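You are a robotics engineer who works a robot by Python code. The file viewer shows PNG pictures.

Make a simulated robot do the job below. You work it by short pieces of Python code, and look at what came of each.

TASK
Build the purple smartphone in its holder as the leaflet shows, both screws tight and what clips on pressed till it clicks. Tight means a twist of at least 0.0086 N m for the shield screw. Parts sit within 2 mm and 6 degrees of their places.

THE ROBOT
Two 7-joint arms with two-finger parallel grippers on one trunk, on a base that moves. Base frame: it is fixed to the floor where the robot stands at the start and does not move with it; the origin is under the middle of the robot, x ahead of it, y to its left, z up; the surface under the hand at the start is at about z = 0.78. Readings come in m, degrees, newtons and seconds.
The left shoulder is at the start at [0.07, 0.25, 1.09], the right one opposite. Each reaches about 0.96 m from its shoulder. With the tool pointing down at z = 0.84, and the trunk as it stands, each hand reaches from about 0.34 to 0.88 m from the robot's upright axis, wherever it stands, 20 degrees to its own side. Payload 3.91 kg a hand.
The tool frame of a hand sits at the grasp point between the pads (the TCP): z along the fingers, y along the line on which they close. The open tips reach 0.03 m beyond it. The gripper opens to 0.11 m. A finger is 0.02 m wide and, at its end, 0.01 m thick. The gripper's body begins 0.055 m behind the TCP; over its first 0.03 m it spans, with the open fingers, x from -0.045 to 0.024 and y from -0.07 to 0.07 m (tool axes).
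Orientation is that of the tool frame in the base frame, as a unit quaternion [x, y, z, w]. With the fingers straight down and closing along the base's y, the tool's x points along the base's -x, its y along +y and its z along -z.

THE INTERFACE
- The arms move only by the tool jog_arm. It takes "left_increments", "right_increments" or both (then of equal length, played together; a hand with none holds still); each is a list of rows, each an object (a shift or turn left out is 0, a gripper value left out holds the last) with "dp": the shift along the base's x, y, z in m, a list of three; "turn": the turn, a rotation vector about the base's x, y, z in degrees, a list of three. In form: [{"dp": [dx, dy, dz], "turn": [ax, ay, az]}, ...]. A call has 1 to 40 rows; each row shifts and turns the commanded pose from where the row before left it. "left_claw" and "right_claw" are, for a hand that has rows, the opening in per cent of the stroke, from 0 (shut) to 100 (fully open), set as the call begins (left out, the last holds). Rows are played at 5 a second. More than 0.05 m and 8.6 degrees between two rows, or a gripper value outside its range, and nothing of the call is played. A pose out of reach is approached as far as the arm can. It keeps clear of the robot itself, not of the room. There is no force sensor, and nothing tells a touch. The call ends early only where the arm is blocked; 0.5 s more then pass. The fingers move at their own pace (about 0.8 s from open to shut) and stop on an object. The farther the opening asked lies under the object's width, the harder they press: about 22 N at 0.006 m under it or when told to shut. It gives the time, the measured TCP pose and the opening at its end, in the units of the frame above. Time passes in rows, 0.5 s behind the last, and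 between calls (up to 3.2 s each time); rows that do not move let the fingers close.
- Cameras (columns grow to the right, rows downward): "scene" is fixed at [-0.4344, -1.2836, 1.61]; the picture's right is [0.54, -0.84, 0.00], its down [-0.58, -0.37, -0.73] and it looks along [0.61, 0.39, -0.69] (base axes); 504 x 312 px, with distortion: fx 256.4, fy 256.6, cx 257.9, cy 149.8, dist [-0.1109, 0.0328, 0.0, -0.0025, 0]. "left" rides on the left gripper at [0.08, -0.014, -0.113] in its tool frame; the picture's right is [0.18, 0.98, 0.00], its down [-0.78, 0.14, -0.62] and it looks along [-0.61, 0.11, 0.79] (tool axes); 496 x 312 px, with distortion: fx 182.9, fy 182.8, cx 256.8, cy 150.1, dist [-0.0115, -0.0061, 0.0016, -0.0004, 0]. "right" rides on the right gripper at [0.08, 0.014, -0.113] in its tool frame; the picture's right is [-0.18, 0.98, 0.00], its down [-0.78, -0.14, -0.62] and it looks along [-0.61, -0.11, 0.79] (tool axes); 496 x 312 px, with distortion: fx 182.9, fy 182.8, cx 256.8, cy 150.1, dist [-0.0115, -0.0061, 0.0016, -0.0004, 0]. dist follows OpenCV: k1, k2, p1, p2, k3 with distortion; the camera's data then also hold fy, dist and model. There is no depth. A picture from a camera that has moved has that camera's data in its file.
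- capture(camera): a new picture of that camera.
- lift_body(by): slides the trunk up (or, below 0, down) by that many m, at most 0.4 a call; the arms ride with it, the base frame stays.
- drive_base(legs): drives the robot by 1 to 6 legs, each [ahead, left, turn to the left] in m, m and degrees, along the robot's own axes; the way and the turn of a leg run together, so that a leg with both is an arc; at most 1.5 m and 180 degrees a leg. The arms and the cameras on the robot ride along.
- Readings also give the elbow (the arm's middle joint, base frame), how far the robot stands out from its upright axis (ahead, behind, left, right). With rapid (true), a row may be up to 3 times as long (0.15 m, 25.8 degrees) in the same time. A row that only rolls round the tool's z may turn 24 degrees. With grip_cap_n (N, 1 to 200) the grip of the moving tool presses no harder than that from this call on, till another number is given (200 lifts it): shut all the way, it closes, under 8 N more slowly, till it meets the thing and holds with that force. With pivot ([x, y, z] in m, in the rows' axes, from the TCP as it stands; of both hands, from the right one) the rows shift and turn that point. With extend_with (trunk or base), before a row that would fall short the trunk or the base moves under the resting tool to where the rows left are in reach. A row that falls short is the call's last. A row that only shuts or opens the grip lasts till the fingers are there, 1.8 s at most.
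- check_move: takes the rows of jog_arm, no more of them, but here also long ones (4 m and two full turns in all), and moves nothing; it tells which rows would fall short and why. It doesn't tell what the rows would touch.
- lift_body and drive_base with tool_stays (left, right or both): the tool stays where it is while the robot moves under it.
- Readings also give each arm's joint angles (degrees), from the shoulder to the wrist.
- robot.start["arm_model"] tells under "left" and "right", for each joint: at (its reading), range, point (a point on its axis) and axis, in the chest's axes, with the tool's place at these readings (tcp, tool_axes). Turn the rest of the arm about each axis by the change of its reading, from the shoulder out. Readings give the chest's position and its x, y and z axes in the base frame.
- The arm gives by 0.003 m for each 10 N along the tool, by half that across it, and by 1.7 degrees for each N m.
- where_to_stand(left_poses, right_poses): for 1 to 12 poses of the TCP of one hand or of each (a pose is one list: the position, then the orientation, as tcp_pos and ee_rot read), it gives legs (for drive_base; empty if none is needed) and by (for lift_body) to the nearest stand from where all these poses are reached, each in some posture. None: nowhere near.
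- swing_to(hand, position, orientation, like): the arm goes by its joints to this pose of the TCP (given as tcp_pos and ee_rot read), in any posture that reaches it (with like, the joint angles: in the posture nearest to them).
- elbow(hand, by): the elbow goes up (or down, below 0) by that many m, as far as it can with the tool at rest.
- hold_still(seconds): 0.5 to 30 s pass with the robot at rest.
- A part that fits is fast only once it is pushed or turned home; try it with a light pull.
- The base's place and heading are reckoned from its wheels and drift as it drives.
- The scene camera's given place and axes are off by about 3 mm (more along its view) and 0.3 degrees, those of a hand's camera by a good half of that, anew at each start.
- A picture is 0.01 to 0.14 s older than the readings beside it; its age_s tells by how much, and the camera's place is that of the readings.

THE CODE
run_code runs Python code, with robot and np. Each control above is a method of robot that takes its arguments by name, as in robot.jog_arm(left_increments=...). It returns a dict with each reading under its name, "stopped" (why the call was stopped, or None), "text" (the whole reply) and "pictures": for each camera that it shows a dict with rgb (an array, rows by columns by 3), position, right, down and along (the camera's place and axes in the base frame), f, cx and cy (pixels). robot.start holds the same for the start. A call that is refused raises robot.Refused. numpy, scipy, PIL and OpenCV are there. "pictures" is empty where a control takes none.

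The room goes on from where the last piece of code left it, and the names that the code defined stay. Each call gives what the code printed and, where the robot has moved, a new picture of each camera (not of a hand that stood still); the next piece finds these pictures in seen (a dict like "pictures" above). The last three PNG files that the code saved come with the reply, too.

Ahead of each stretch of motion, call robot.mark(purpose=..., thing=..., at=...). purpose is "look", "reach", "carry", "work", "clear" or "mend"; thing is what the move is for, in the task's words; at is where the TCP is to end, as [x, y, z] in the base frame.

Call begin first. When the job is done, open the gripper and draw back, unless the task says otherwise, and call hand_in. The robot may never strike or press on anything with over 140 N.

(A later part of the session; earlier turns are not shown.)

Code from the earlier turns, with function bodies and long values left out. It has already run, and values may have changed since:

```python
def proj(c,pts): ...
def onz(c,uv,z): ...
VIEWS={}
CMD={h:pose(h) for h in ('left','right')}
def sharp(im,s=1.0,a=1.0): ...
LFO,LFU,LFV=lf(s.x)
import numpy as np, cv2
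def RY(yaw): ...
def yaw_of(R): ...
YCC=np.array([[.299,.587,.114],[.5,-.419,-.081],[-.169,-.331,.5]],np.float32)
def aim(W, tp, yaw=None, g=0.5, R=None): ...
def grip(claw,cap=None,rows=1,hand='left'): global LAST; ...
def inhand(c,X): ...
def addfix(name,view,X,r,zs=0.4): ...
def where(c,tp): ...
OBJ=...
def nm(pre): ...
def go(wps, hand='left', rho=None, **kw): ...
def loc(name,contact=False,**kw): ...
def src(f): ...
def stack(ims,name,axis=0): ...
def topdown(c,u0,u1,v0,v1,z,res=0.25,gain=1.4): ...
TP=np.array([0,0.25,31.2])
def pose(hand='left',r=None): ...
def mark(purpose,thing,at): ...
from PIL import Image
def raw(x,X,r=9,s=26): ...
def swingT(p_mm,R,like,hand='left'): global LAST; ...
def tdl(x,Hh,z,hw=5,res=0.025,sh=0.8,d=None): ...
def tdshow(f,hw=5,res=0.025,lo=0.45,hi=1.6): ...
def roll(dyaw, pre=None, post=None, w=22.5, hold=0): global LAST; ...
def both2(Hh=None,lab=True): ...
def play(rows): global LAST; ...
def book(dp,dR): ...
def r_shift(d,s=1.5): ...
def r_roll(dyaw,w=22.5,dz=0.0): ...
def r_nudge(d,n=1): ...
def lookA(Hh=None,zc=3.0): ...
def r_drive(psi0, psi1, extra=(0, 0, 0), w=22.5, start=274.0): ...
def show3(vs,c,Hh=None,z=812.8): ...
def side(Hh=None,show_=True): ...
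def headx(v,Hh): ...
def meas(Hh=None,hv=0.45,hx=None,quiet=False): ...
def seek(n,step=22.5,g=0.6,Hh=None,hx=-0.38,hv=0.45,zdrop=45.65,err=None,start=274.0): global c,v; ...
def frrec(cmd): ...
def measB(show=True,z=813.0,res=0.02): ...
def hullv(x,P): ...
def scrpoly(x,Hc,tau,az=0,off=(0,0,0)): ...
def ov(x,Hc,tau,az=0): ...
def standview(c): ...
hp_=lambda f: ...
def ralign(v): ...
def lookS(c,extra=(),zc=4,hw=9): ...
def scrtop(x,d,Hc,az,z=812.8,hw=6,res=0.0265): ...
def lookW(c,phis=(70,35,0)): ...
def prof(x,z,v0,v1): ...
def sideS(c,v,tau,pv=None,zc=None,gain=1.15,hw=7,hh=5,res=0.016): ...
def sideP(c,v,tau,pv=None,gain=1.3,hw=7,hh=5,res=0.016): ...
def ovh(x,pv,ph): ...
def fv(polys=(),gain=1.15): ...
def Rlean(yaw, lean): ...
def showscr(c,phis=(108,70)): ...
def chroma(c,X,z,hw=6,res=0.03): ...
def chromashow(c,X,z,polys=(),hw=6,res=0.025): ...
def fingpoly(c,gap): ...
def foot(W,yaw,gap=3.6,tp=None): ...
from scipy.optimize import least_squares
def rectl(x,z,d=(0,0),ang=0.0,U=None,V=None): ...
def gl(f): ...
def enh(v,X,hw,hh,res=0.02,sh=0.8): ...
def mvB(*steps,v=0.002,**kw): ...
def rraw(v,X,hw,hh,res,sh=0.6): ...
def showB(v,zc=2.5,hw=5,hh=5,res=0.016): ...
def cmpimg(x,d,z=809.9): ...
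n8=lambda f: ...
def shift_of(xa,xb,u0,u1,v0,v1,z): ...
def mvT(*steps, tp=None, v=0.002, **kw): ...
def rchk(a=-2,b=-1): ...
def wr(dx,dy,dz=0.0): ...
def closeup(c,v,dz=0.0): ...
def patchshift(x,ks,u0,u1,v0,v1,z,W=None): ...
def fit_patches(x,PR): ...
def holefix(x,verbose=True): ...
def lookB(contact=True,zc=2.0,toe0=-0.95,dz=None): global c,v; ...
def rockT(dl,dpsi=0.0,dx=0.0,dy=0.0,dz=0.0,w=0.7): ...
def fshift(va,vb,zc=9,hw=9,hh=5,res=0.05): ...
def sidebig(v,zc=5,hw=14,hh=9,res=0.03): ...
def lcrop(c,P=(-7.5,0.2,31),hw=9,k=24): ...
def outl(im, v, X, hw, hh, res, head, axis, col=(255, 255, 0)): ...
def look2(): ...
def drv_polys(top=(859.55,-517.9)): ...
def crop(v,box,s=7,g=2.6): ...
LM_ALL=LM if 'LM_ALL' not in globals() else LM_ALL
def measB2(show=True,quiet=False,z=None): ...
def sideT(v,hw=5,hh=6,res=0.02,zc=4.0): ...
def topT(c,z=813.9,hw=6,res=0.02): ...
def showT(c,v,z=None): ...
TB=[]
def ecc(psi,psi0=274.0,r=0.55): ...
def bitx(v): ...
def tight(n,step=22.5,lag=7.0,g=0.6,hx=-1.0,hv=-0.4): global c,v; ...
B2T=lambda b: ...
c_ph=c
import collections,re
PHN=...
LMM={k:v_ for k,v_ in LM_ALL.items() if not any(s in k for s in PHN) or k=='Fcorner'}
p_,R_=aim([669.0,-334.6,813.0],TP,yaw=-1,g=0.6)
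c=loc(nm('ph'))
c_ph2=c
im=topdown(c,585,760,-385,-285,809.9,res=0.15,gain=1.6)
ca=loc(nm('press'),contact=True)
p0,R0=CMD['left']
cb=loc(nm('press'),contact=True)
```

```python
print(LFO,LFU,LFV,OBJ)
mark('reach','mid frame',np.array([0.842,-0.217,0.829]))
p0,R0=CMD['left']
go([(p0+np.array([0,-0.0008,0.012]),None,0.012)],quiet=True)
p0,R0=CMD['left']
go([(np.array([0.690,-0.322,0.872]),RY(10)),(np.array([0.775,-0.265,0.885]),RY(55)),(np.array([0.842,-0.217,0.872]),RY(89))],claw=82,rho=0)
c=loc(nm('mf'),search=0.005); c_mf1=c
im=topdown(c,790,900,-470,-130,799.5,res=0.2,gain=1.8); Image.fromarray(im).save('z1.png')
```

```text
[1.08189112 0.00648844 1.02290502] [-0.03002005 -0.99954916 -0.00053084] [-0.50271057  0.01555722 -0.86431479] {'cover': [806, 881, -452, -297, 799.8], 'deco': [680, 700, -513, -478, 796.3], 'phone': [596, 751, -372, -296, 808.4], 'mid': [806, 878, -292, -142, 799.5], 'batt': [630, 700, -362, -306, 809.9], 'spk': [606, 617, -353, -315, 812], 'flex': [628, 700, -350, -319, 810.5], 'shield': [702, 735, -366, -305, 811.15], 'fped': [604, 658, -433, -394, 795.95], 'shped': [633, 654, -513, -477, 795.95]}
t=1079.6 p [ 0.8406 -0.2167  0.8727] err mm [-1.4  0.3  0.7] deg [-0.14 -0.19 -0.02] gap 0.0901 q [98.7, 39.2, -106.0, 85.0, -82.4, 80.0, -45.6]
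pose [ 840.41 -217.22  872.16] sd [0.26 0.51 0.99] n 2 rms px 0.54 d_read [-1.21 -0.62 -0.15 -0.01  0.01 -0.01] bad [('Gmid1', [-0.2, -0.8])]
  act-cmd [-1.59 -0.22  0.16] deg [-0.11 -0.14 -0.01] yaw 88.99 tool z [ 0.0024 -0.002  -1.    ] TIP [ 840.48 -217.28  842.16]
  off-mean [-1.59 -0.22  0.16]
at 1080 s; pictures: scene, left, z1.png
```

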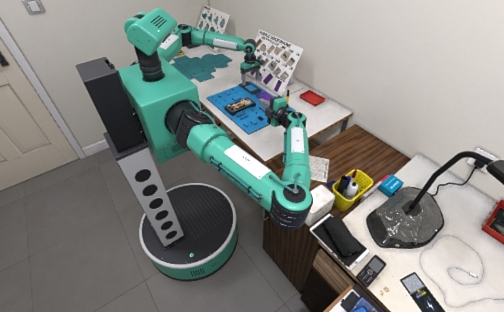

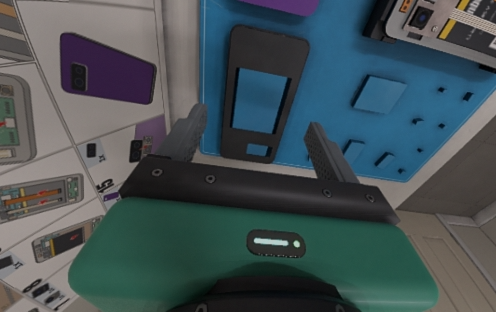

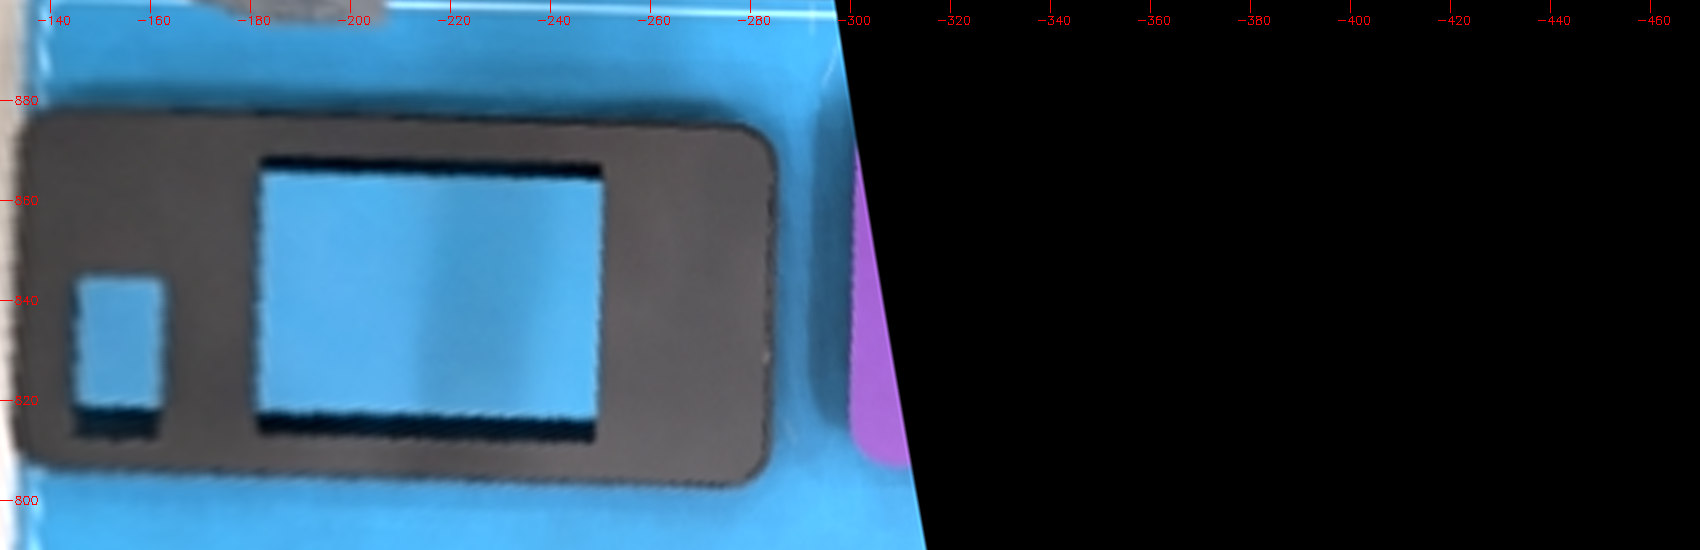

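```python
from scipy.ndimage import map_coordinates
def rr_pts(L,W,r,step=3.0,corners=True):
    # rounded rectangle, long axis a, short axis b: points and outward normals
    P=[];N=[]
    for s in (1,-1):
        for a in np.linspace(-1,1,int((150-16)/step) if L>100 else 9): P.append((a*(L/2-r-1),s*W/2)); N.append((0,s))
        for b in np.linspace(-1,1,int((72-16)/step*1.5) if L>100 else 6): P.append((s*L/2,b*(W/2-r-1))); N.append((s,0))
    if corners:
        for sa in (1,-1):
            for sb in (1,-1):
                for t in np.radians([22,45,68]): P.append((sa*(L/2-r+r*np.cos(t)),sb*(W/2-r+r*np.sin(t)))); N.append((sa*np.cos(t),sb*np.sin(t)))
    return np.array(P),np.array(N)
def slab(p,cam):
    P,N=rr_pts(p['L'],p['W'],p['r']); a=np.radians(p['ang']); R2=np.array([[np.cos(a),-np.sin(a)],[np.sin(a),np.cos(a)]]); X=P@R2.T+[p['x'],p['y']]; Nw=N@R2.T
    face=((cam[:2]-X)*Nw).sum(1)>0; z=np.where(face,p['z']-p['h'],p['z'])+p.get('ta',0)*P[:,0]/75
    return np.c_[X,z],np.c_[Nw,np.zeros(len(X))],P,N
def edges(v,X,Nw,chan,sign,rng=2.5,thr=4.0,usemask=True):
    uv=proj(v,X*1e-3); n=proj(v,(X+Nw*0.5)*1e-3)-uv; t3=np.c_[-Nw[:,1],Nw[:,0],0*Nw[:,0]]; t=proj(v,(X+t3*0.5)*1e-3)-uv; t/=np.linalg.norm(t,axis=1)[:,None]
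    m=np.c_[-t[:,1],t[:,0]]; m*=np.sign((m*n).sum(1))[:,None]; s=np.arange(-rng-1,rng+1.01,0.1); g=chan(v['f32'])
    prof=np.mean([map_coordinates(g,[(uv[:,1,None]+m[:,1,None]*s+t[:,1,None]*k),(uv[:,0,None]+m[:,0,None]*s+t[:,0,None]*k)],order=3,mode='nearest') for k in (-1.2,-0.4,0.4,1.2)],0)
    d=sign*(prof[:,10:]-prof[:,:-10]); ss=s[5:-5]; i=d.argmax(1); ok=(d.max(1)>thr)&(i>2)&(i<len(ss)-3)&(uv[:,0]>3)&(uv[:,0]<492)&(uv[:,1]>3)&(uv[:,1]<308)
    w=np.clip(d-0.35*d.max(1)[:,None],0,None)*(np.abs(ss[None]-ss[i][:,None])<1.3); off=(w*ss).sum(1)/(w.sum(1)+1e-9)
    if usemask and 'mask' in v:
        mk=cv2.dilate(v['mask'].astype(np.uint8),np.ones((5,5),np.uint8)); ui=np.clip(uv.round().astype(int),0,[495,311]); ok&=mk[ui[:,1],ui[:,0]]==0
    return uv+m*off[:,None],m,ok
def efit(model,p,free,views,chan,sign,rngs=(4,2,1.5),sel=None,shift=False,verbose=True,thr=4.0):
    p=dict(p); sh=np.zeros((len(views),3))
    for rng in rngs:
        obs=[]
        for v_,s_ in zip(views,sh):
            X,Nw,P,N=model(p,v_['position']*1e3); q_,m,ok=edges(v_,X+s_,Nw,chan,sign,rng,thr)
            if sel is not None: ok&=sel(P,N)
            obs.append((q_,m,ok,X[:,2]<p['z']-1e-6))
        def res(x):
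            pp=p|dict(zip(free,x[:len(free)])); S=x[len(free):].reshape(-1,3) if shift else sh; out=[]
            for v_,(q_,m,ok,_),s_ in zip(views,obs,S):
                X=model(pp,v_['position']*1e3)[0]+s_; out.append((((proj(v_,X*1e-3)-q_)*m).sum(1))[ok])
            if shift: out.append((S/[0.5,0.5,0.9]).ravel()*0.6)
            return np.concatenate(out)
        s_=least_squares(res,[p[k] for k in free]+(list(sh.ravel()) if shift else []),loss='soft_l1',f_scale=0.25); p.update(zip(free,map(float,s_.x[:len(free)])))
        if shift: sh=s_.x[len(free):].reshape(-1,3)
    if verbose: print({k:round(p[k],2) for k in free},'n',[int(o[2].sum()) for o in obs],'med px %.2f'%np.median(np.abs(s_.fun)),('shifts',sh.round(1).tolist()) if shift else '')
    return p
chB=lambda f:np.log(f[...,2]+12).astype(float)*40
chBR=lambda f:((f[...,2]-f[...,0])/(f.mean(2)+10)*40).astype(float)
MF=dict(x=841,y=-209.5,z=799.5,h=2.5,L=151.5,W=71.7,r=7,ang=89)
m1=efit(slab,MF,['x','y','ang','L','W','r'],[c_mf1],chBR,1)
vs=[c_ for c_,v_ in TB if round(yaw_of(c_['R'])%360) in (139,116,94,71,309,319,274)]
seen_={}; 
for c_ in vs: seen_[round(yaw_of(c_['R'])%360)]=c_
for y_,c_ in seen_.items():
    print(y_,end=' '); efit(slab,m1,['x','y','ang'],[c_],chBR,1,rngs=(7,3,1.5))
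```

```text
{'x': 840.82, 'y': -209.92, 'ang': 88.5, 'L': 149.5, 'W': 71.74, 'r': 9.13} n [126] med px 0.13 
274 {'x': 840.19, 'y': -209.41, 'ang': 89.23} n [93] med px 0.43 
94 {'x': 840.26, 'y': -209.71, 'ang': 88.68} n [89] med px 0.38 
309 {'x': 840.57, 'y': -209.42, 'ang': 88.66} n [153] med px 0.45 
139 {'x': 840.97, 'y': -209.61, 'ang': 88.87} n [79] med px 0.09 
116 {'x': 840.24, 'y': -210.01, 'ang': 88.73} n [121] med px 0.25 
71 {'x': 841.32, 'y': -209.43, 'ang': 88.31} n [57] med px 0.22 
319 {'x': 840.65, 'y': -209.98, 'ang': 88.8} n [129] med px 0.49
at 1080 s; pictures: none, as the robot has not moved
```

```python
V7=list(seen_.values())
m2=efit(slab,m1,['x','y','z','h','ang','L','W','r'],[c_mf1]+V7,chBR,1,rngs=(3,2,1.5),shift=True)
def eshow(v,model,p,pad=12,s=6,g=1.8):
    X=model(p,v['position']*1e3)[0]; uv=proj(v,X*1e-3); x0,y0=np.clip(uv.min(0)-pad,0,[495,311]).astype(int); x1,y1=np.clip(uv.max(0)+pad,0,[496,312]).astype(int)
    im=cv2.resize((np.clip(v['f32'][y0:y1,x0:x1]*g/255,0,1)**0.8*255).astype(np.uint8),None,fx=s,fy=s,interpolation=cv2.INTER_CUBIC)
    for q_ in uv: cv2.circle(im,(int((q_[0]-x0+.5)*s),int((q_[1]-y0+.5)*s)),1,(255,255,0),-1)
    return im
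stack([eshow(c_mf1,slab,m2,s=5,g=2.5),eshow(seen_[309],slab,m2,s=7,g=2.5)],'z1.png',axis=1)
chP=lambda f:((f[...,1]-f[...,0])/(f.mean(2)+10)*40).astype(float)
BC=dict(x=843.5,y=-374.5,z=799.8,h=2.5,L=155,W=75,r=9,ang=89)
vs2=[c_ for c_,v_ in TB if round(yaw_of(c_['R'])%360) in (274,94,71,49,26,4,116)]; s2={round(yaw_of(c_['R'])%360):c_ for c_ in vs2}
for y_,c_ in s2.items():
    print(y_,end=' '); b1=efit(slab,BC,['x','y','ang'],[c_],chP,1,rngs=(8,3,1.5))
```

```text
{'x': 841.01, 'y': -209.12, 'z': 797.4, 'h': -0.48, 'ang': 88.69, 'L': 151.27, 'W': 72.35, 'r': 9.99} n [126, 93, 89, 153, 79, 122, 57, 128] med px 0.11 ('shifts', [[-0.3, -0.0, 0.6], [-0.0, 0.1, 0.1], [0.1, 0.0, -0.4], [0.0, 0.2, -0.1], [0.2, -0.2, 0.7], [-0.1, -0.3, -0.2], [0.2, 0.3, -0.4], [-0.2, -0.1, 0.1]])
274 {'x': 842.1, 'y': -377.54, 'ang': 88.03} n [89] med px 0.30 
94 {'x': 842.79, 'y': -377.8, 'ang': 88.62} n [72] med px 0.27 
4 {'x': 842.13, 'y': -375.72, 'ang': 88.78} n [41] med px 0.09 
116 {'x': 842.7, 'y': -377.86, 'ang': 88.24} n [44] med px 0.07 
71 {'x': 842.24, 'y': -377.63, 'ang': 88.09} n [105] med px 0.41 
49 {'x': 842.87, 'y': -376.34, 'ang': 88.6} n [143] med px 0.42 
26 {'x': 842.59, 'y': -376.23, 'ang': 88.47} n [88] med px 0.09
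at 1080 s; pictures: z1.png
```

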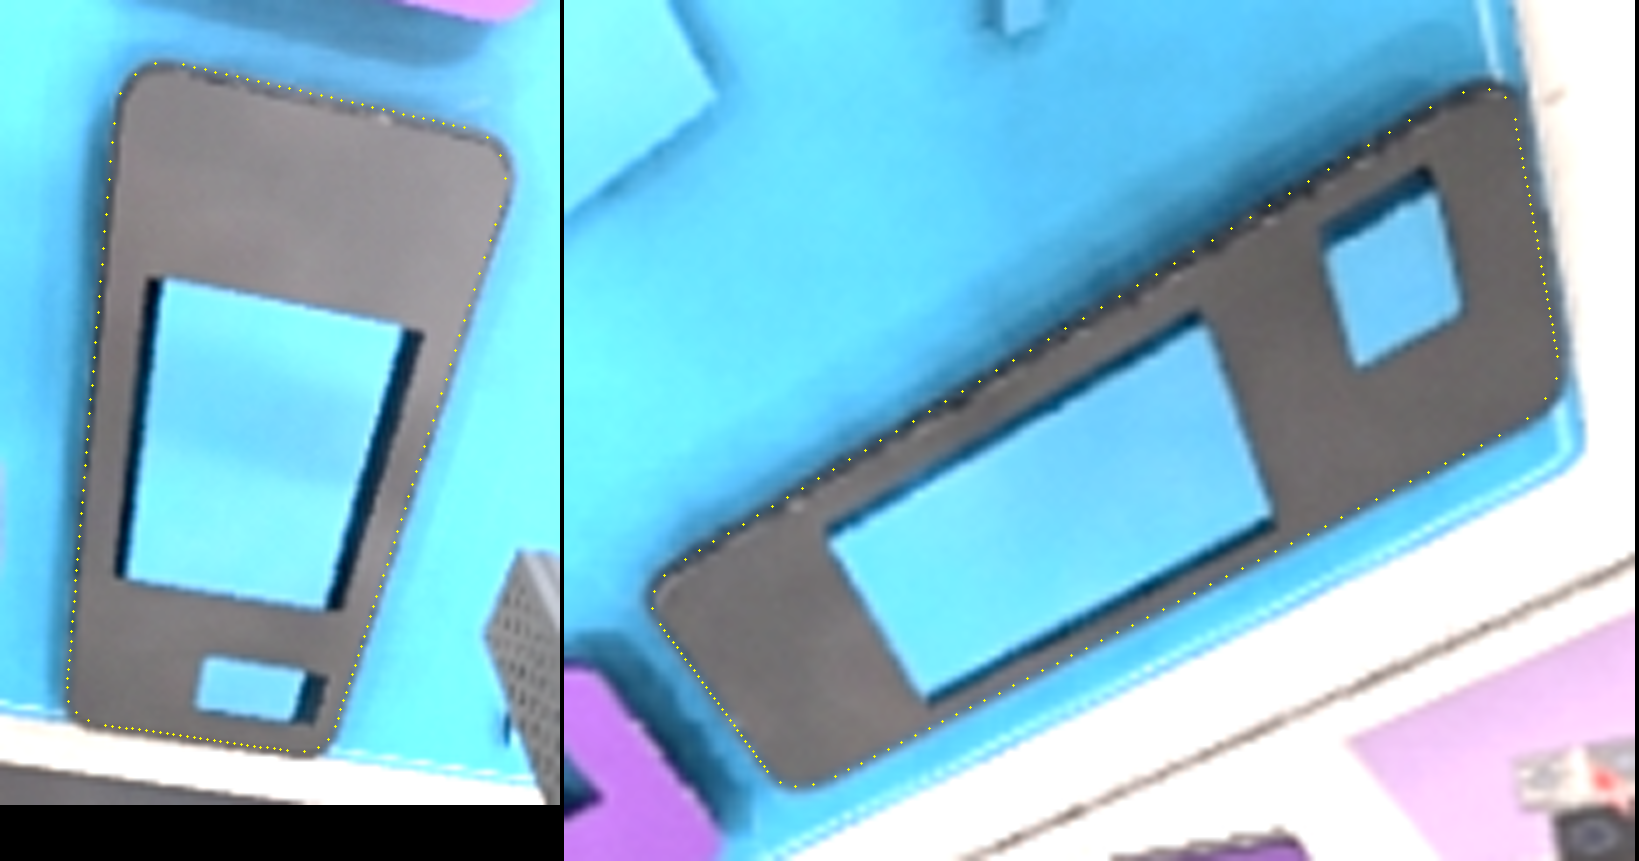

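```python
chL=lambda f:(f[...,2]*0.6+f[...,1]*0.4).astype(float)
m3=efit(slab,m2|dict(h=2.0,z=799),['x','y','z','h','ang','L','W','r'],[c_mf1]+V7,chL,1,rngs=(3,2,1.5),shift=True)
chG=lambda f:f[...,1].astype(float)
b2=efit(slab,BC|dict(x=842.5,y=-377,ang=88.4),['x','y','z','h','ang','L','W','r'],list(s2.values()),chG,1,rngs=(3,2,1.5),shift=True)
def zoom(v,X,hw=14,s=16,g=2.2,pts=None):
    uv=proj(v,np.array([X],float)*1e-3)[0]; x0,y0=np.clip(np.round(uv).astype(int)-hw,0,[496-2*hw,312-2*hw])
    im=cv2.resize((np.clip(sharp(v['f32'],1,0.6)[y0:y0+2*hw,x0:x0+2*hw]*g/255,0,1)**0.75*255).astype(np.uint8),None,fx=s,fy=s,interpolation=cv2.INTER_CUBIC)
    if pts is not None:
        for q_ in proj(v,pts*1e-3): cv2.circle(im,(int((q_[0]-x0+.5)*s),int((q_[1]-y0+.5)*s)),2,(255,255,0),-1)
    return im
ims=[zoom(seen_[309],[806,-275,798],pts=slab(m3,seen_[309]['position']*1e3)[0]),zoom(seen_[319],[806,-275,798],pts=slab(m3,seen_[319]['position']*1e3)[0]),zoom(s2[49],[806,-310,798],pts=slab(b2,s2[49]['position']*1e3)[0]),zoom(s2[26],[806,-440,798],pts=slab(b2,s2[26]['position']*1e3)[0])]
stack(ims,'z1.png',axis=1)
print([k for k in VIEWS if k[0]=='R' and not k.startswith('Rs')])
```

```text
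{'x': 840.94, 'y': -208.77, 'z': 798.34, 'h': 1.9, 'ang': 88.59, 'L': 152.96, 'W': 73.42, 'r': 9.46} n [144, 92, 89, 156, 111, 142, 58, 156] med px 0.09 ('shifts', [[-0.1, 0.2, 1.3], [0.3, -0.1, -0.4], [0.1, -0.0, -0.4], [-0.6, 0.1, 0.7], [0.3, 0.1, 0.0], [0.0, -0.0, -0.5], [0.1, 0.1, -0.2], [-0.4, -0.5, 0.5]])
{'x': 842.7, 'y': -374.65, 'z': 804.45, 'h': 12.3, 'ang': 88.62, 'L': 151.88, 'W': 70.68, 'r': 11.21} n [87, 74, 36, 42, 111, 134, 68] med px 0.13 ('shifts', [[-2.2, 0.2, 4.8], [0.5, 0.4, -3.9], [-0.3, -0.2, -0.2], [-1.4, 0.0, -0.1], [4.5, 2.6, -9.0], [0.1, -0.9, 1.3], [0.1, -0.7, 0.5]])
['R0', 'R5', 'R6', 'R7', 'R8', 'R9', 'R10', 'R11', 'R12', 'R13', 'R14', 'R15', 'R16', 'R17', 'R18', 'R20', 'R21', 'R22', 'R23', 'R24', 'R25', 'R26', 'R27', 'R28', 'R29', 'R30', 'R31', 'R32', 'R33', 'Rblk', 'R34', 'R35', 'R36', 'R37', 'R38', 'R39', 'R40', 'R41', 'R42', 'R43', 'R44', 'R45', 'R46', 'R47', 'R48', 'R49', 'R50', 'R50b', 'R51', 'R52', 'R53', 'R54', 'R55', 'R56', 'R57', 'R58', 'Rref', 'R_252', 'R_255', 'R_256', 'R_257', 'R_258', 'R_259', 'R_260', 'R_261', 'R_263', 'R_269', 'Rq_467', 'Rref2']
at 1080 s; pictures: z1.png
```

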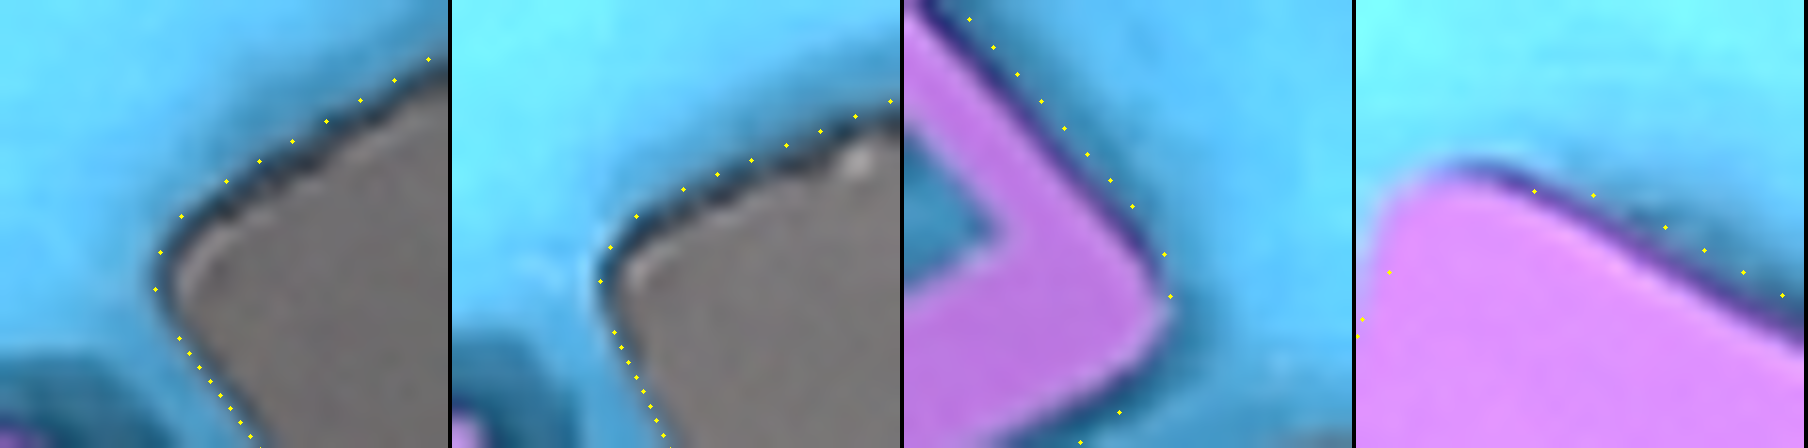

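```python
chR=lambda f:f[...,0].astype(float)
b2=efit(slab,BC|dict(x=842.5,y=-377,ang=88.4,h=0.01),['x','y','z','ang','L','W','r'],list(s2.values()),chR,-1,rngs=(3,2,1.5),shift=True)
MF=dict(m3)
m_=efit(slab,MF,['x','y','z','ang'],[c_mf1],chL,1)
W_=np.array([m_['x'],m_['y'],m_['z']+6.0]); YM=m_['ang']
p_,R_=aim(W_,TP,yaw=YM,g=1.0)
go([(p_+[0,0,0.006],R_,0.02),(p_,R_,0.006)],quiet=True,rho=0.0)
c=loc(nm('mf'),search=0.004); c_mf2=c
m_=efit(slab,m_,['x','y','z','ang'],[c],chL,1); print('in hand',inhand(c,[m_['x'],m_['y'],m_['z']]).round(2),'dang %.2f'%(m_['ang']-yaw_of(c['R'])),'reading',pose('left')[0]*1e3)
Image.fromarray(eshow(c,slab,m_,s=5,g=2.5,pad=30)).save('z1.png')
```

```text
{'x': 842.89, 'y': -377.27, 'z': 799.24, 'ang': 88.53, 'L': 153.05, 'W': 74.32, 'r': 9.81} n [92, 72, 42, 44, 106, 146, 90] med px 0.06 ('shifts', [[0.2, 0.2, 0.1], [0.1, 0.3, -0.3], [-0.2, -0.9, -0.0], [-0.3, 0.0, -0.1], [0.1, 0.3, -0.1], [-0.1, -0.1, 0.8], [0.1, -0.6, -0.0]])
{'x': 840.81, 'y': -208.54, 'z': 799.73, 'ang': 88.53} n [142] med px 0.13 
pose [ 841.73 -208.77  837.03] sd [0.25 0.52 0.98] n 2 rms px 0.68 d_read [-1.   -0.64 -0.13 -0.    0.   -0.01] bad [('Cmid1', [0.5, 0.8]), ('Gmid1', [-0.3, -1.0])]
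  act-cmd [ 0.67 -0.22  0.1 ] deg [-0.07  0.11  0.02] yaw 88.55 tool z [-0.002  -0.0013 -1.    ] TIP [ 841.67 -208.81  807.03]
  off-mean [ 0.67 -0.22  0.1 ]
{'x': 840.85, 'y': -208.29, 'z': 799.02, 'ang': 88.56} n [113] med px 0.07 
in hand [-0.51  0.82 38.02] dang 0.01 reading [ 842.34365574 -208.61334577  836.7       ]
at 1081 s; pictures: scene, left, z1.png
```

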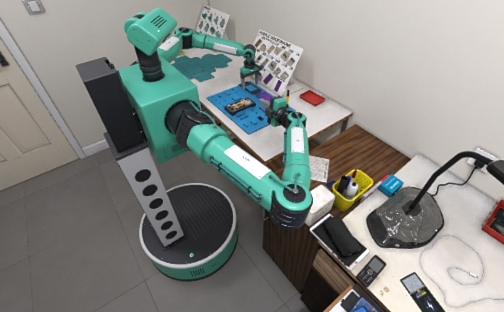

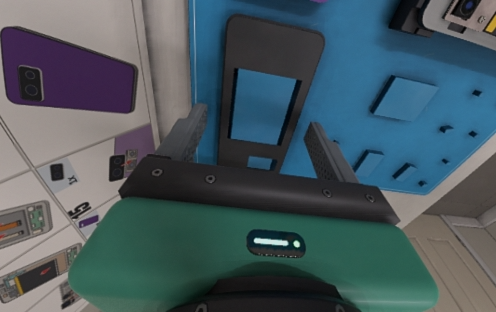

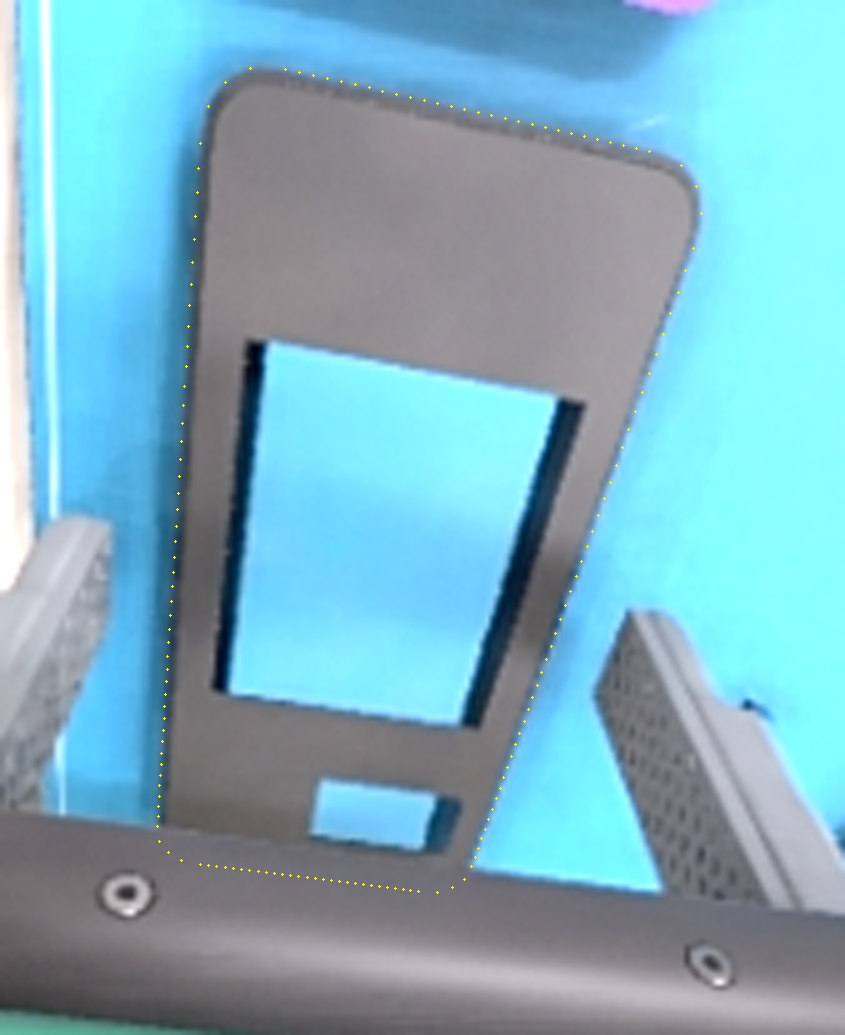

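```python
p0,R0=CMD['left']
go([(p0+np.array([-0.0004,0,-0.0086]),None,0.004)],quiet=True)
c=loc(nm('mf'),search=0.004); c_mf3=c
m_=efit(slab,m_,['x','y','z','ang'],[c],chL,1); h_=inhand(c,[m_['x'],m_['y'],m_['z']]); print('in hand',h_.round(2),'dang %.2f'%(m_['ang']-yaw_of(c['R'])),'reading',pose('left')[0]*1e3)
if 28.2<h_[2]<30.0:
    grip(0,200,rows=2)
    c=loc(nm('mf'),search=0.004,contact=True); c_mf4=c
    m_=efit(slab,m_,['x','y','z','ang'],[c],chL,1); h_=inhand(c,[m_['x'],m_['y'],m_['z']]); print('in hand',h_.round(2),'dang %.2f'%(m_['ang']-yaw_of(c['R'])))
Image.fromarray(eshow(c,slab,m_,s=5,g=1.6,pad=30)).save('z1.png')
```

```text
pose [ 841.24 -210.19  827.46] sd [0.24 0.52 0.97] n 2 rms px 0.71 d_read [-1.02 -0.31 -0.06 -0.    0.   -0.  ] bad [('Cmid1', [0.5, 1.0]), ('Gmid1', [-0.3, -0.8])]
  act-cmd [-0.09 -1.41 -0.98] deg [-0.06 -0.    0.06] yaw 88.62 tool z [-0.002  -0.0023 -1.    ] TIP [ 841.18 -210.26  797.46]
  off-mean [ 0.54 -1.55 -0.92]
{'x': 840.71, 'y': -208.76, 'z': 799.71, 'ang': 88.66} n [105] med px 0.07 
in hand [-1.48  0.52 27.74] dang 0.04 reading [ 842.1920168  -209.72104863  827.6       ]
at 1082 s; pictures: scene, left, z1.png
```

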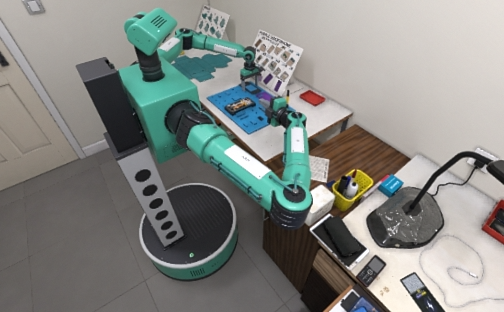

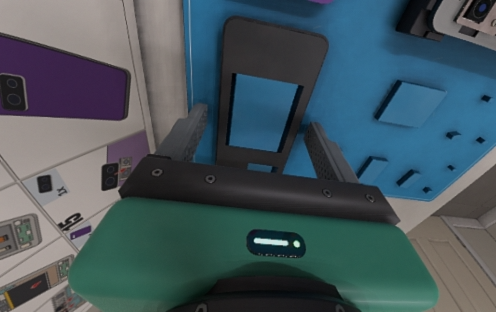

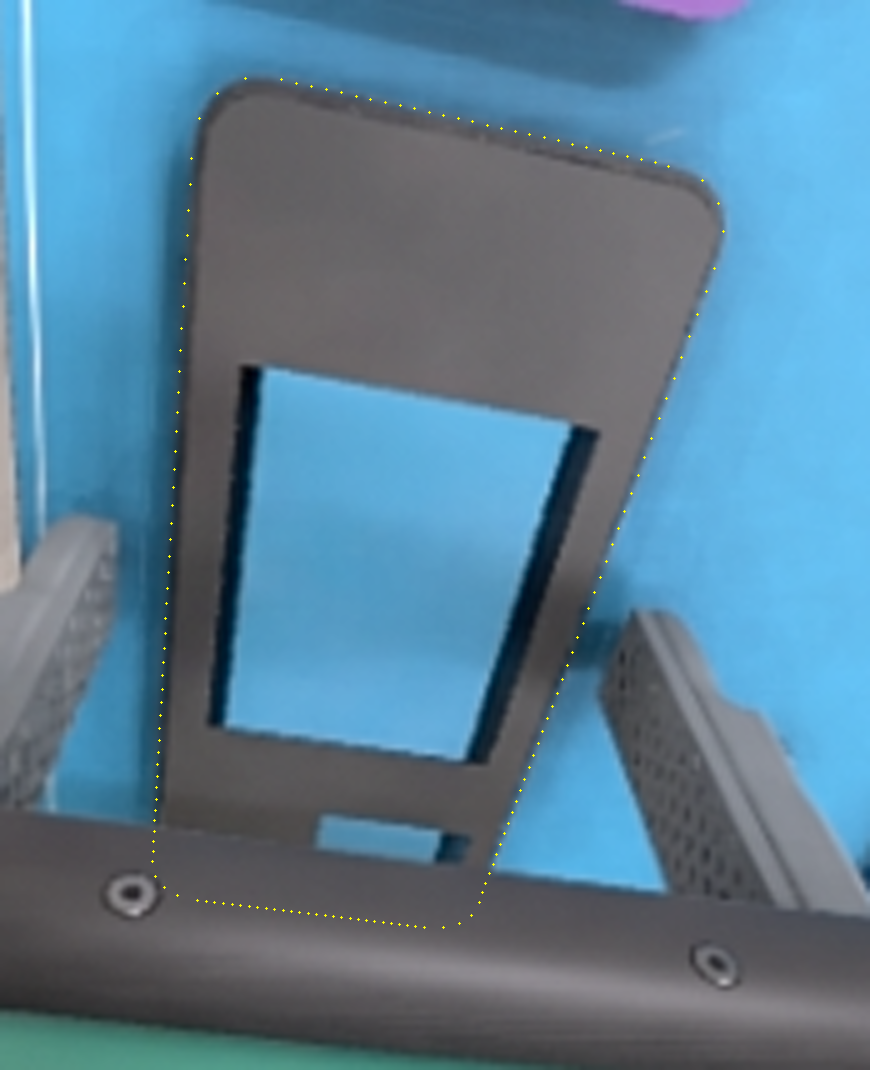

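```python
grip(0,200,rows=2)
c=loc(nm('mf'),search=0.004,contact=True); c_mf4=c
m_=efit(slab,m_,['x','y','z','ang'],[c],chL,1); h_=inhand(c,[m_['x'],m_['y'],m_['z']]); print('in hand',h_.round(2),'dang %.2f'%(m_['ang']-yaw_of(c['R'])))
def tcrop(c,P,hw=16,s=14,g=2.0):
    uv=proj(c,(where(c,P)*1e-3)[None])[0]; x0,y0=np.round(uv).astype(int)-hw
    im=cv2.resize((np.clip(sharp(c['f32'],1,0.6)[y0:y0+2*hw,x0:x0+2*hw]*g/255,0,1)**0.75*255).astype(np.uint8),None,fx=s,fy=s,interpolation=cv2.INTER_CUBIC)
    return im,(x0,y0)
ims=[]
for sg in (1,-1):
    yy=0.25+sg*(c['gap']*1e3/2+0.15); im,(x0,y0)=tcrop(c,[3,yy,29],hw=22,s=18); im2=im.copy()
    for zz,col in ((27,(255,0,0)),(29,(255,255,0)),(31.2,(0,255,0))):
        q_=proj(c,np.array([where(c,[xx,yy,zz]) for xx in (-10.6,9.25)])*1e-3); q_=((q_-[x0,y0]+0.5)*18).astype(int); cv2.line(im2,tuple(q_[0].tolist()),tuple(q_[1].tolist()),col,1)
    ims.append(np.vstack([im,im2]))
stack(ims,'z1.png',axis=1)
```

```text
t=1083.3 gap 0.0731 None
pose [ 841.93 -210.98  827.64] sd [0.25 0.5  1.  ] n 2 rms px 0.61 d_read [-0.51 -1.15 -0.25 -0.    0.   -0.  ] bad [('Cmid1', [0.4, 0.8]), ('Gmid1', [-0.2, -0.8])]
  act-cmd [ 0.69 -0.79  0.18] deg [0.15 0.13 0.06] yaw 88.68 tool z [-0.0042  0.0003 -1.    ] TIP [ 841.8  -210.97  797.64]
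  off-mean [ 1.23 -2.28 -0.69]
{'x': 842.01, 'y': -209.65, 'z': 800.12, 'ang': 88.72} n [81] med px 0.08 
in hand [-1.32 -0.17 27.52] dang 0.04
at 1083 s; pictures: scene, left, z1.png
```

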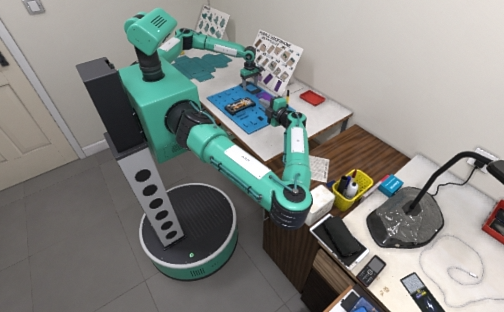

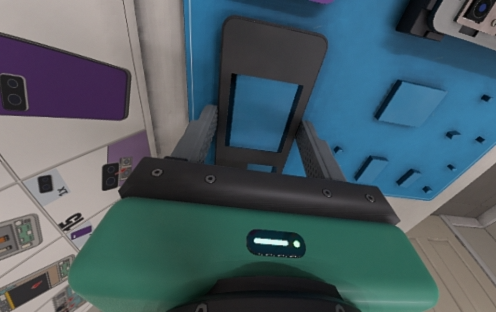

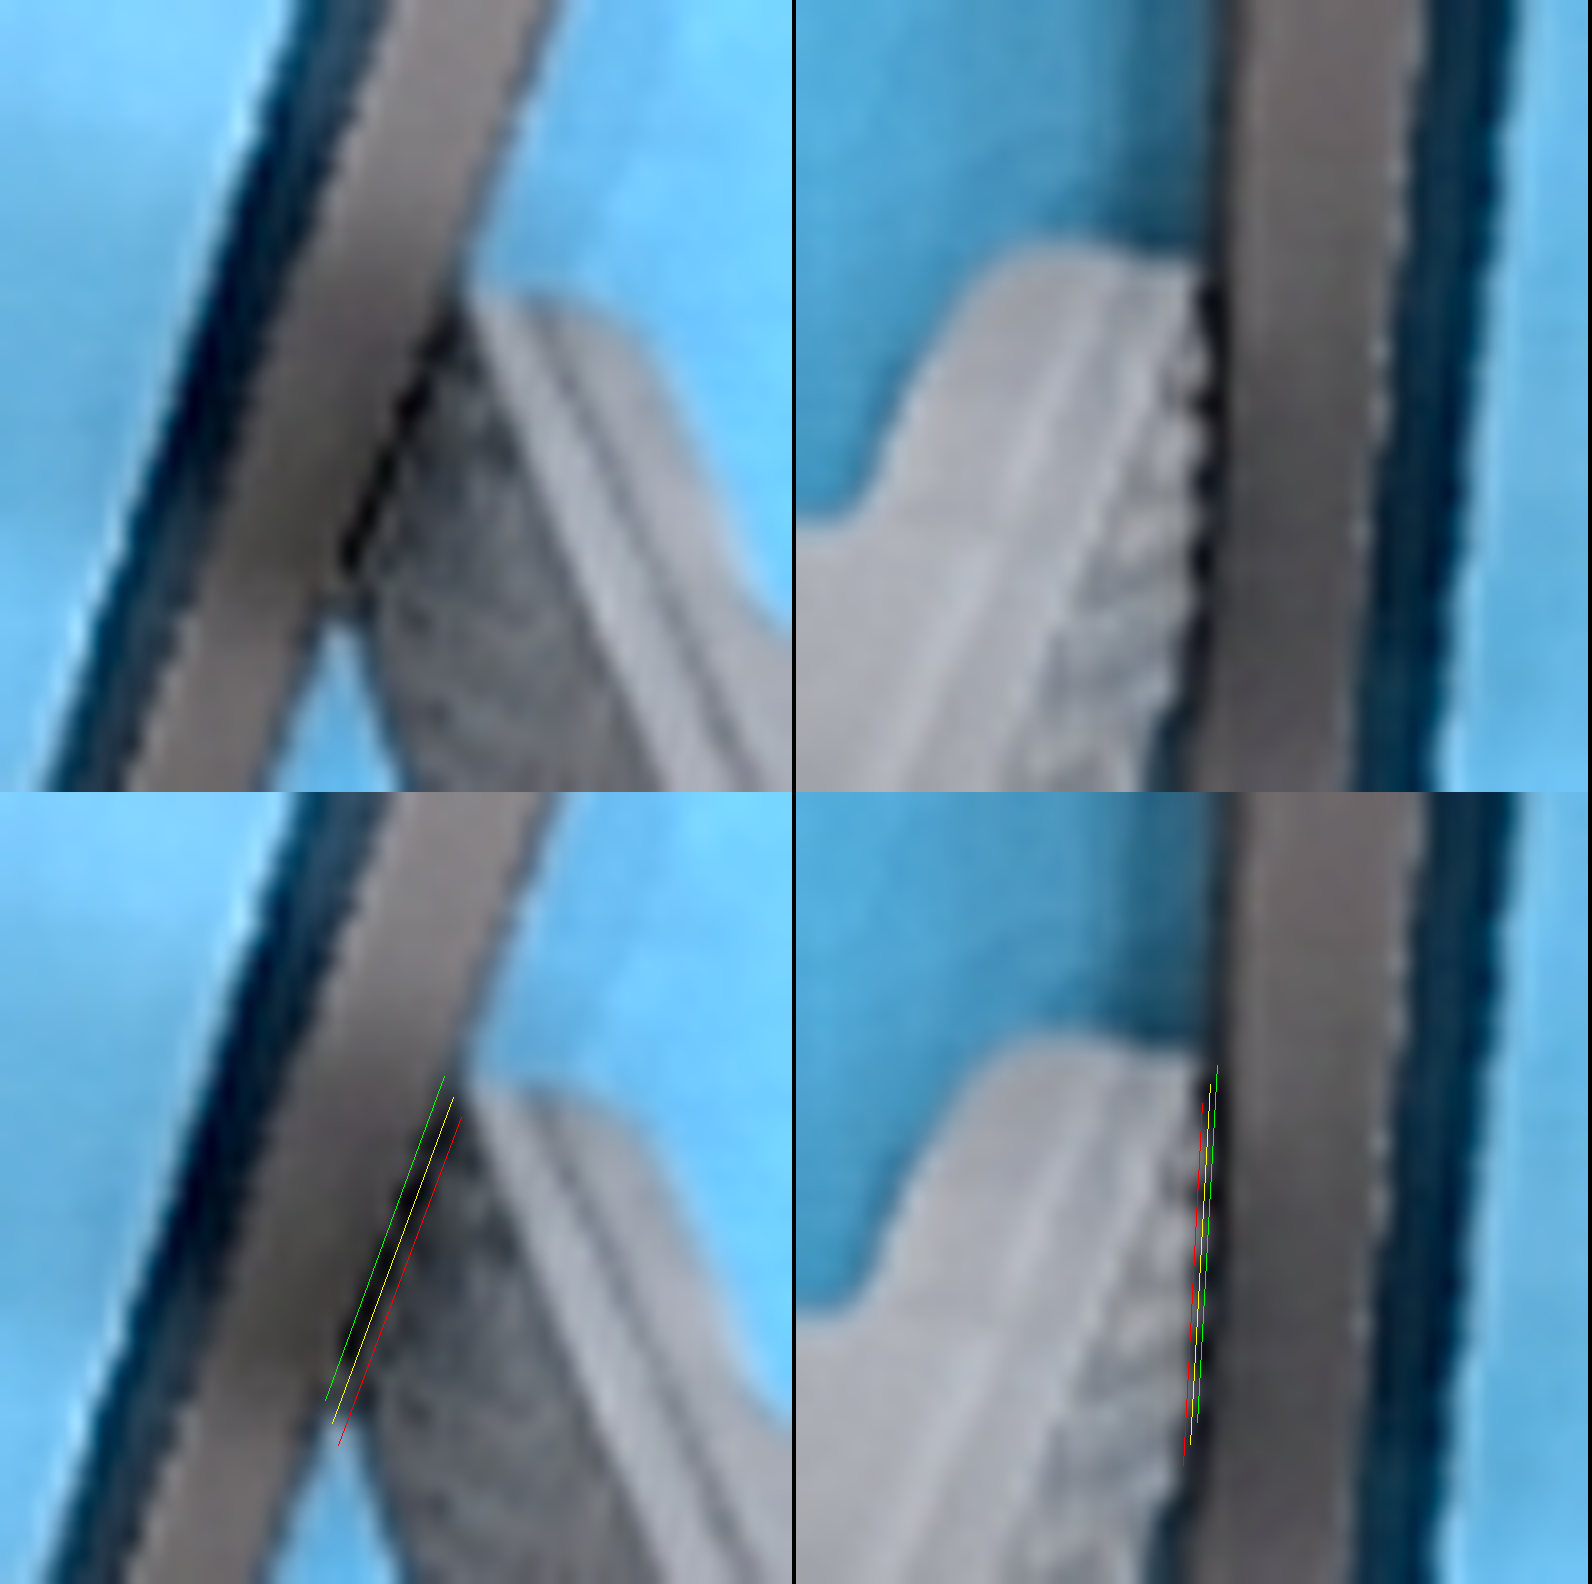

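```python
PHO=dict(x=673.5,y=-333.8,z=809.6,h=0.0,L=154.5,W=74.5,r=10,ang=-1.0)
def slabtop(p,cam):
    X,Nw,P,N=slab(p|dict(h=0.0),cam); return X,Nw,P,N
def efit2(p,free,views,rngs=(3,2,1.5),shift=False,verbose=True,chan=chR,sign=-1,thr=5):
    # top outline only where the wall does not face the camera
    def model(pp,cam):
        X,Nw,P,N=slab(pp|dict(h=0.0),cam); X0,Nw0,_,_=slab(p|dict(h=0.0),cam); k=((cam[:2]-X0[:,:2])*Nw0[:,:2]).sum(1)<10; return X[k],Nw[k],P[k],N[k]
    return efit(model,p,free,views,chan,sign,rngs=rngs,shift=shift,verbose=verbose,thr=thr)
s3={round(yaw_of(c_['R'])%360):c_ for c_,v_ in TB}
ph1=efit2(PHO,['x','y','ang','L','W','r'],[c_ph2,ca,cb]+[s3[k] for k in (274,184,139,94,71,309,4)],shift=True)
for v_ in (c_ph,c_ph2,ca,cb): efit2(ph1,['x','y','ang','W'],[v_],rngs=(2,1.5))
ph2=efit2(ph1,['x','y','ang'],[c_ph2,ca,cb],rngs=(2,1.5))
stack([eshow(c_ph2,slabtop,ph2,s=6,g=1.3),eshow(s3[94],slabtop,ph1,s=6,g=1.3)],'z1.png',axis=1)
```

```text
{'x': 674.29, 'y': -334.46, 'ang': -1.4, 'L': 153.4, 'W': 74.2, 'r': 9.43} n [75, 74, 75, 68, 37, 67, 97, 104, 65, 68] med px 0.07 ('shifts', [[-1.3, 0.6, 0.2], [-1.4, 0.8, 0.8], [-1.1, 0.6, 0.5], [0.2, -0.4, -0.0], [0.0, -0.1, 0.9], [2.5, -0.2, -0.6], [-0.2, 0.0, -0.4], [0.0, -0.0, -0.5], [0.2, -0.3, 0.0], [0.8, -0.1, -1.4]])
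{'x': 674.09, 'y': -334.45, 'ang': -1.71, 'W': 74.25} n [45] med px 0.06 
{'x': 672.96, 'y': -333.74, 'ang': -1.34, 'W': 74.33} n [75] med px 0.06 
{'x': 672.98, 'y': -333.55, 'ang': -1.36, 'W': 74.65} n [75] med px 0.07 
{'x': 673.26, 'y': -333.77, 'ang': -1.39, 'W': 74.45} n [75] med px 0.06 
{'x': 673.03, 'y': -333.74, 'ang': -1.38} n [75, 74, 75] med px 0.15
at 1083 s; pictures: z1.png
```

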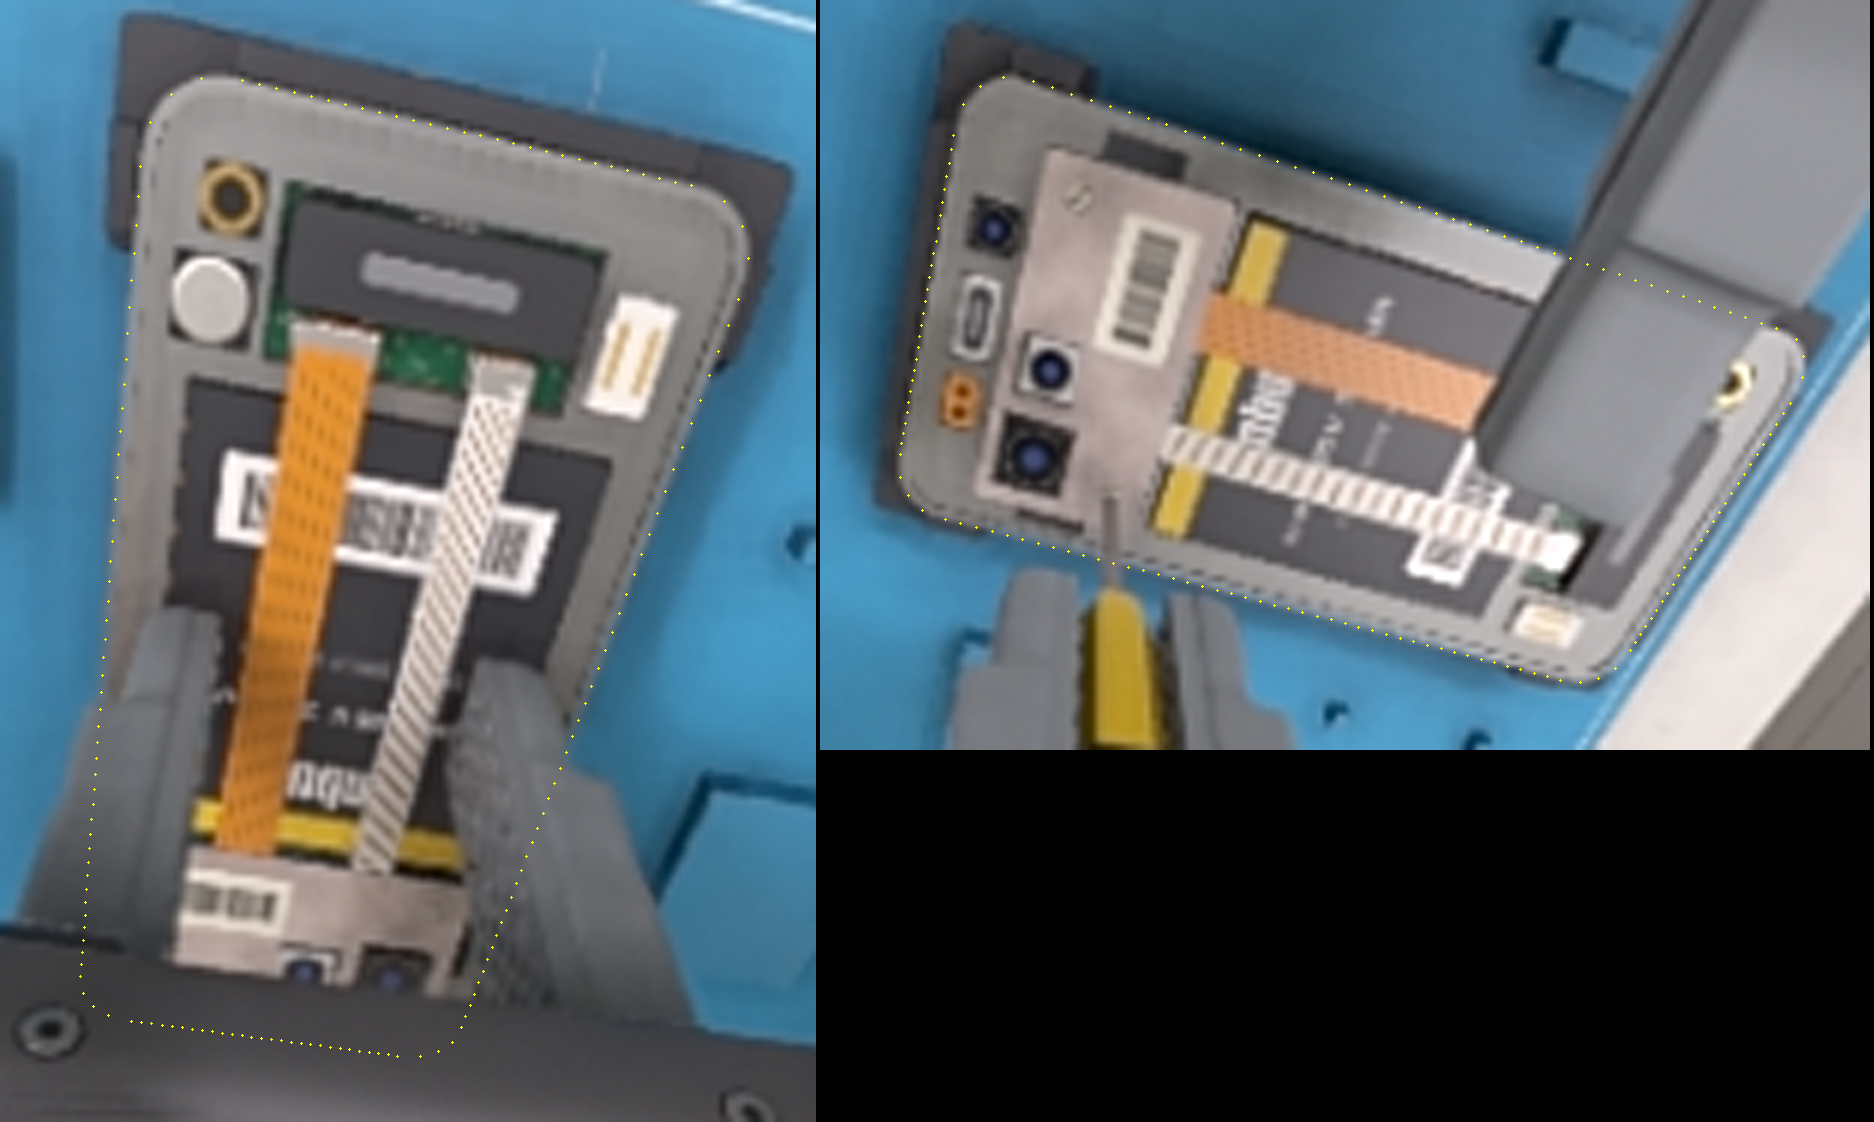

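```python
vname=[k for k,v_ in VIEWS.items() if v_ is c_ph2][0]
LMH={}; LM=LMH
g=cv2.GaussianBlur(c_ph2['f32']@YCC[0],(0,0),0.8); m=(1-cv2.dilate(c_ph2['mask'],np.ones((11,11),np.uint8))).astype(np.uint8); m[:8]=0; m[:,:8]=0; m[:,-8:]=0; m[160:]=0
pts=cv2.goodFeaturesToTrack(g,300,0.008,8,mask=m,blockSize=5).reshape(-1,2); k_=0
for uv in pts:
    X=onz(c_ph2,uv,0.792)*1e3
    if not(580<X[0]<760 and -540<X[1]<-135): continue
    if -392<X[1]<-276 and X[0]>600: continue
    if -385<X[1]<-283: 
        X=onz(c_ph2,uv,0.803)*1e3
        if X[0]>594.0 or abs(X[1]+332)<37: continue
    if X[0]>640 and -410<X[1]<-258: continue
    if X[0]>670 and X[1]<-470: continue
    k_+=1; addfix('H%d'%k_,vname,X,5.0,zs=1.0); LM['H%d'%k_]['sig']=0.1; c_ph2['obs'].pop('H%d'%k_,None)
    if k_>=34: break
print(len(LMH))
hM=np.array([-1.32,0.1,27.9])
mark('carry','mid frame',np.array([0.672,-0.3337,0.841]))
p0,R0=CMD['left']; PHC=np.array([ph2['x'],ph2['y']]); YP=ph2['ang']
pT,RT=aim([PHC[0],PHC[1],813.0+11],hM,R=RY(YP),g=1)
go([(p0+np.array([0,0,0.006]),None,0.006),(p0+np.array([0,0,0.035]),None,0.03),(np.array([0.780,-0.262,0.878]),RY(55)),(np.array([0.700,-0.318,0.872]),RY(10)),(pT+[0,0,0.006],RT,0.02),(pT,RT,0.006)],rho=0)
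c=loc(nm('mf'),search=0.004); c_mf5=c
X=where(c,hM); m_=efit(slab,MF|dict(x=X[0],y=X[1],z=X[2],ang=yaw_of(c['R'])),['x','y','z','ang'],[c],chL,1,rngs=(2,1.5)); print('in hand',inhand(c,[m_['x'],m_['y'],m_['z']]).round(2),'dang %.2f'%(m_['ang']-yaw_of(c['R'])))
Image.fromarray(eshow(c,slab,m_,s=6,g=1.6,pad=30)).save('z1.png')
```

```text
26
t=1087.1 p [ 0.6722 -0.3324  0.8516] err mm [ 0.5  1.4 -0.3] deg [ 0.08  0.24 -0.02] gap 0.0731 q [97.9, 37.1, -105.1, 115.0, -88.6, 78.0, -103.4]
pose [ 671.84 -332.3   851.72] sd [0.1  0.13 0.1 ] n 23 rms px 0.15 d_read [-0.75  0.63 -0.17 -0.06  0.    0.08] bad []
  act-cmd [ 0.13  1.51 -0.18] deg [0.06 0.24 0.07] yaw -1.31 tool z [-0.0042  0.001  -1.    ] TIP [ 671.72 -332.27  821.72]
  off-mean [ 0.13  1.51 -0.18]
{'x': 673.2, 'y': -332.54, 'z': 824.33, 'ang': -1.42} n [76] med px 0.09 
in hand [-1.48 -0.23 27.38] dang -0.12
at 1087 s; pictures: scene, left, z1.png
```

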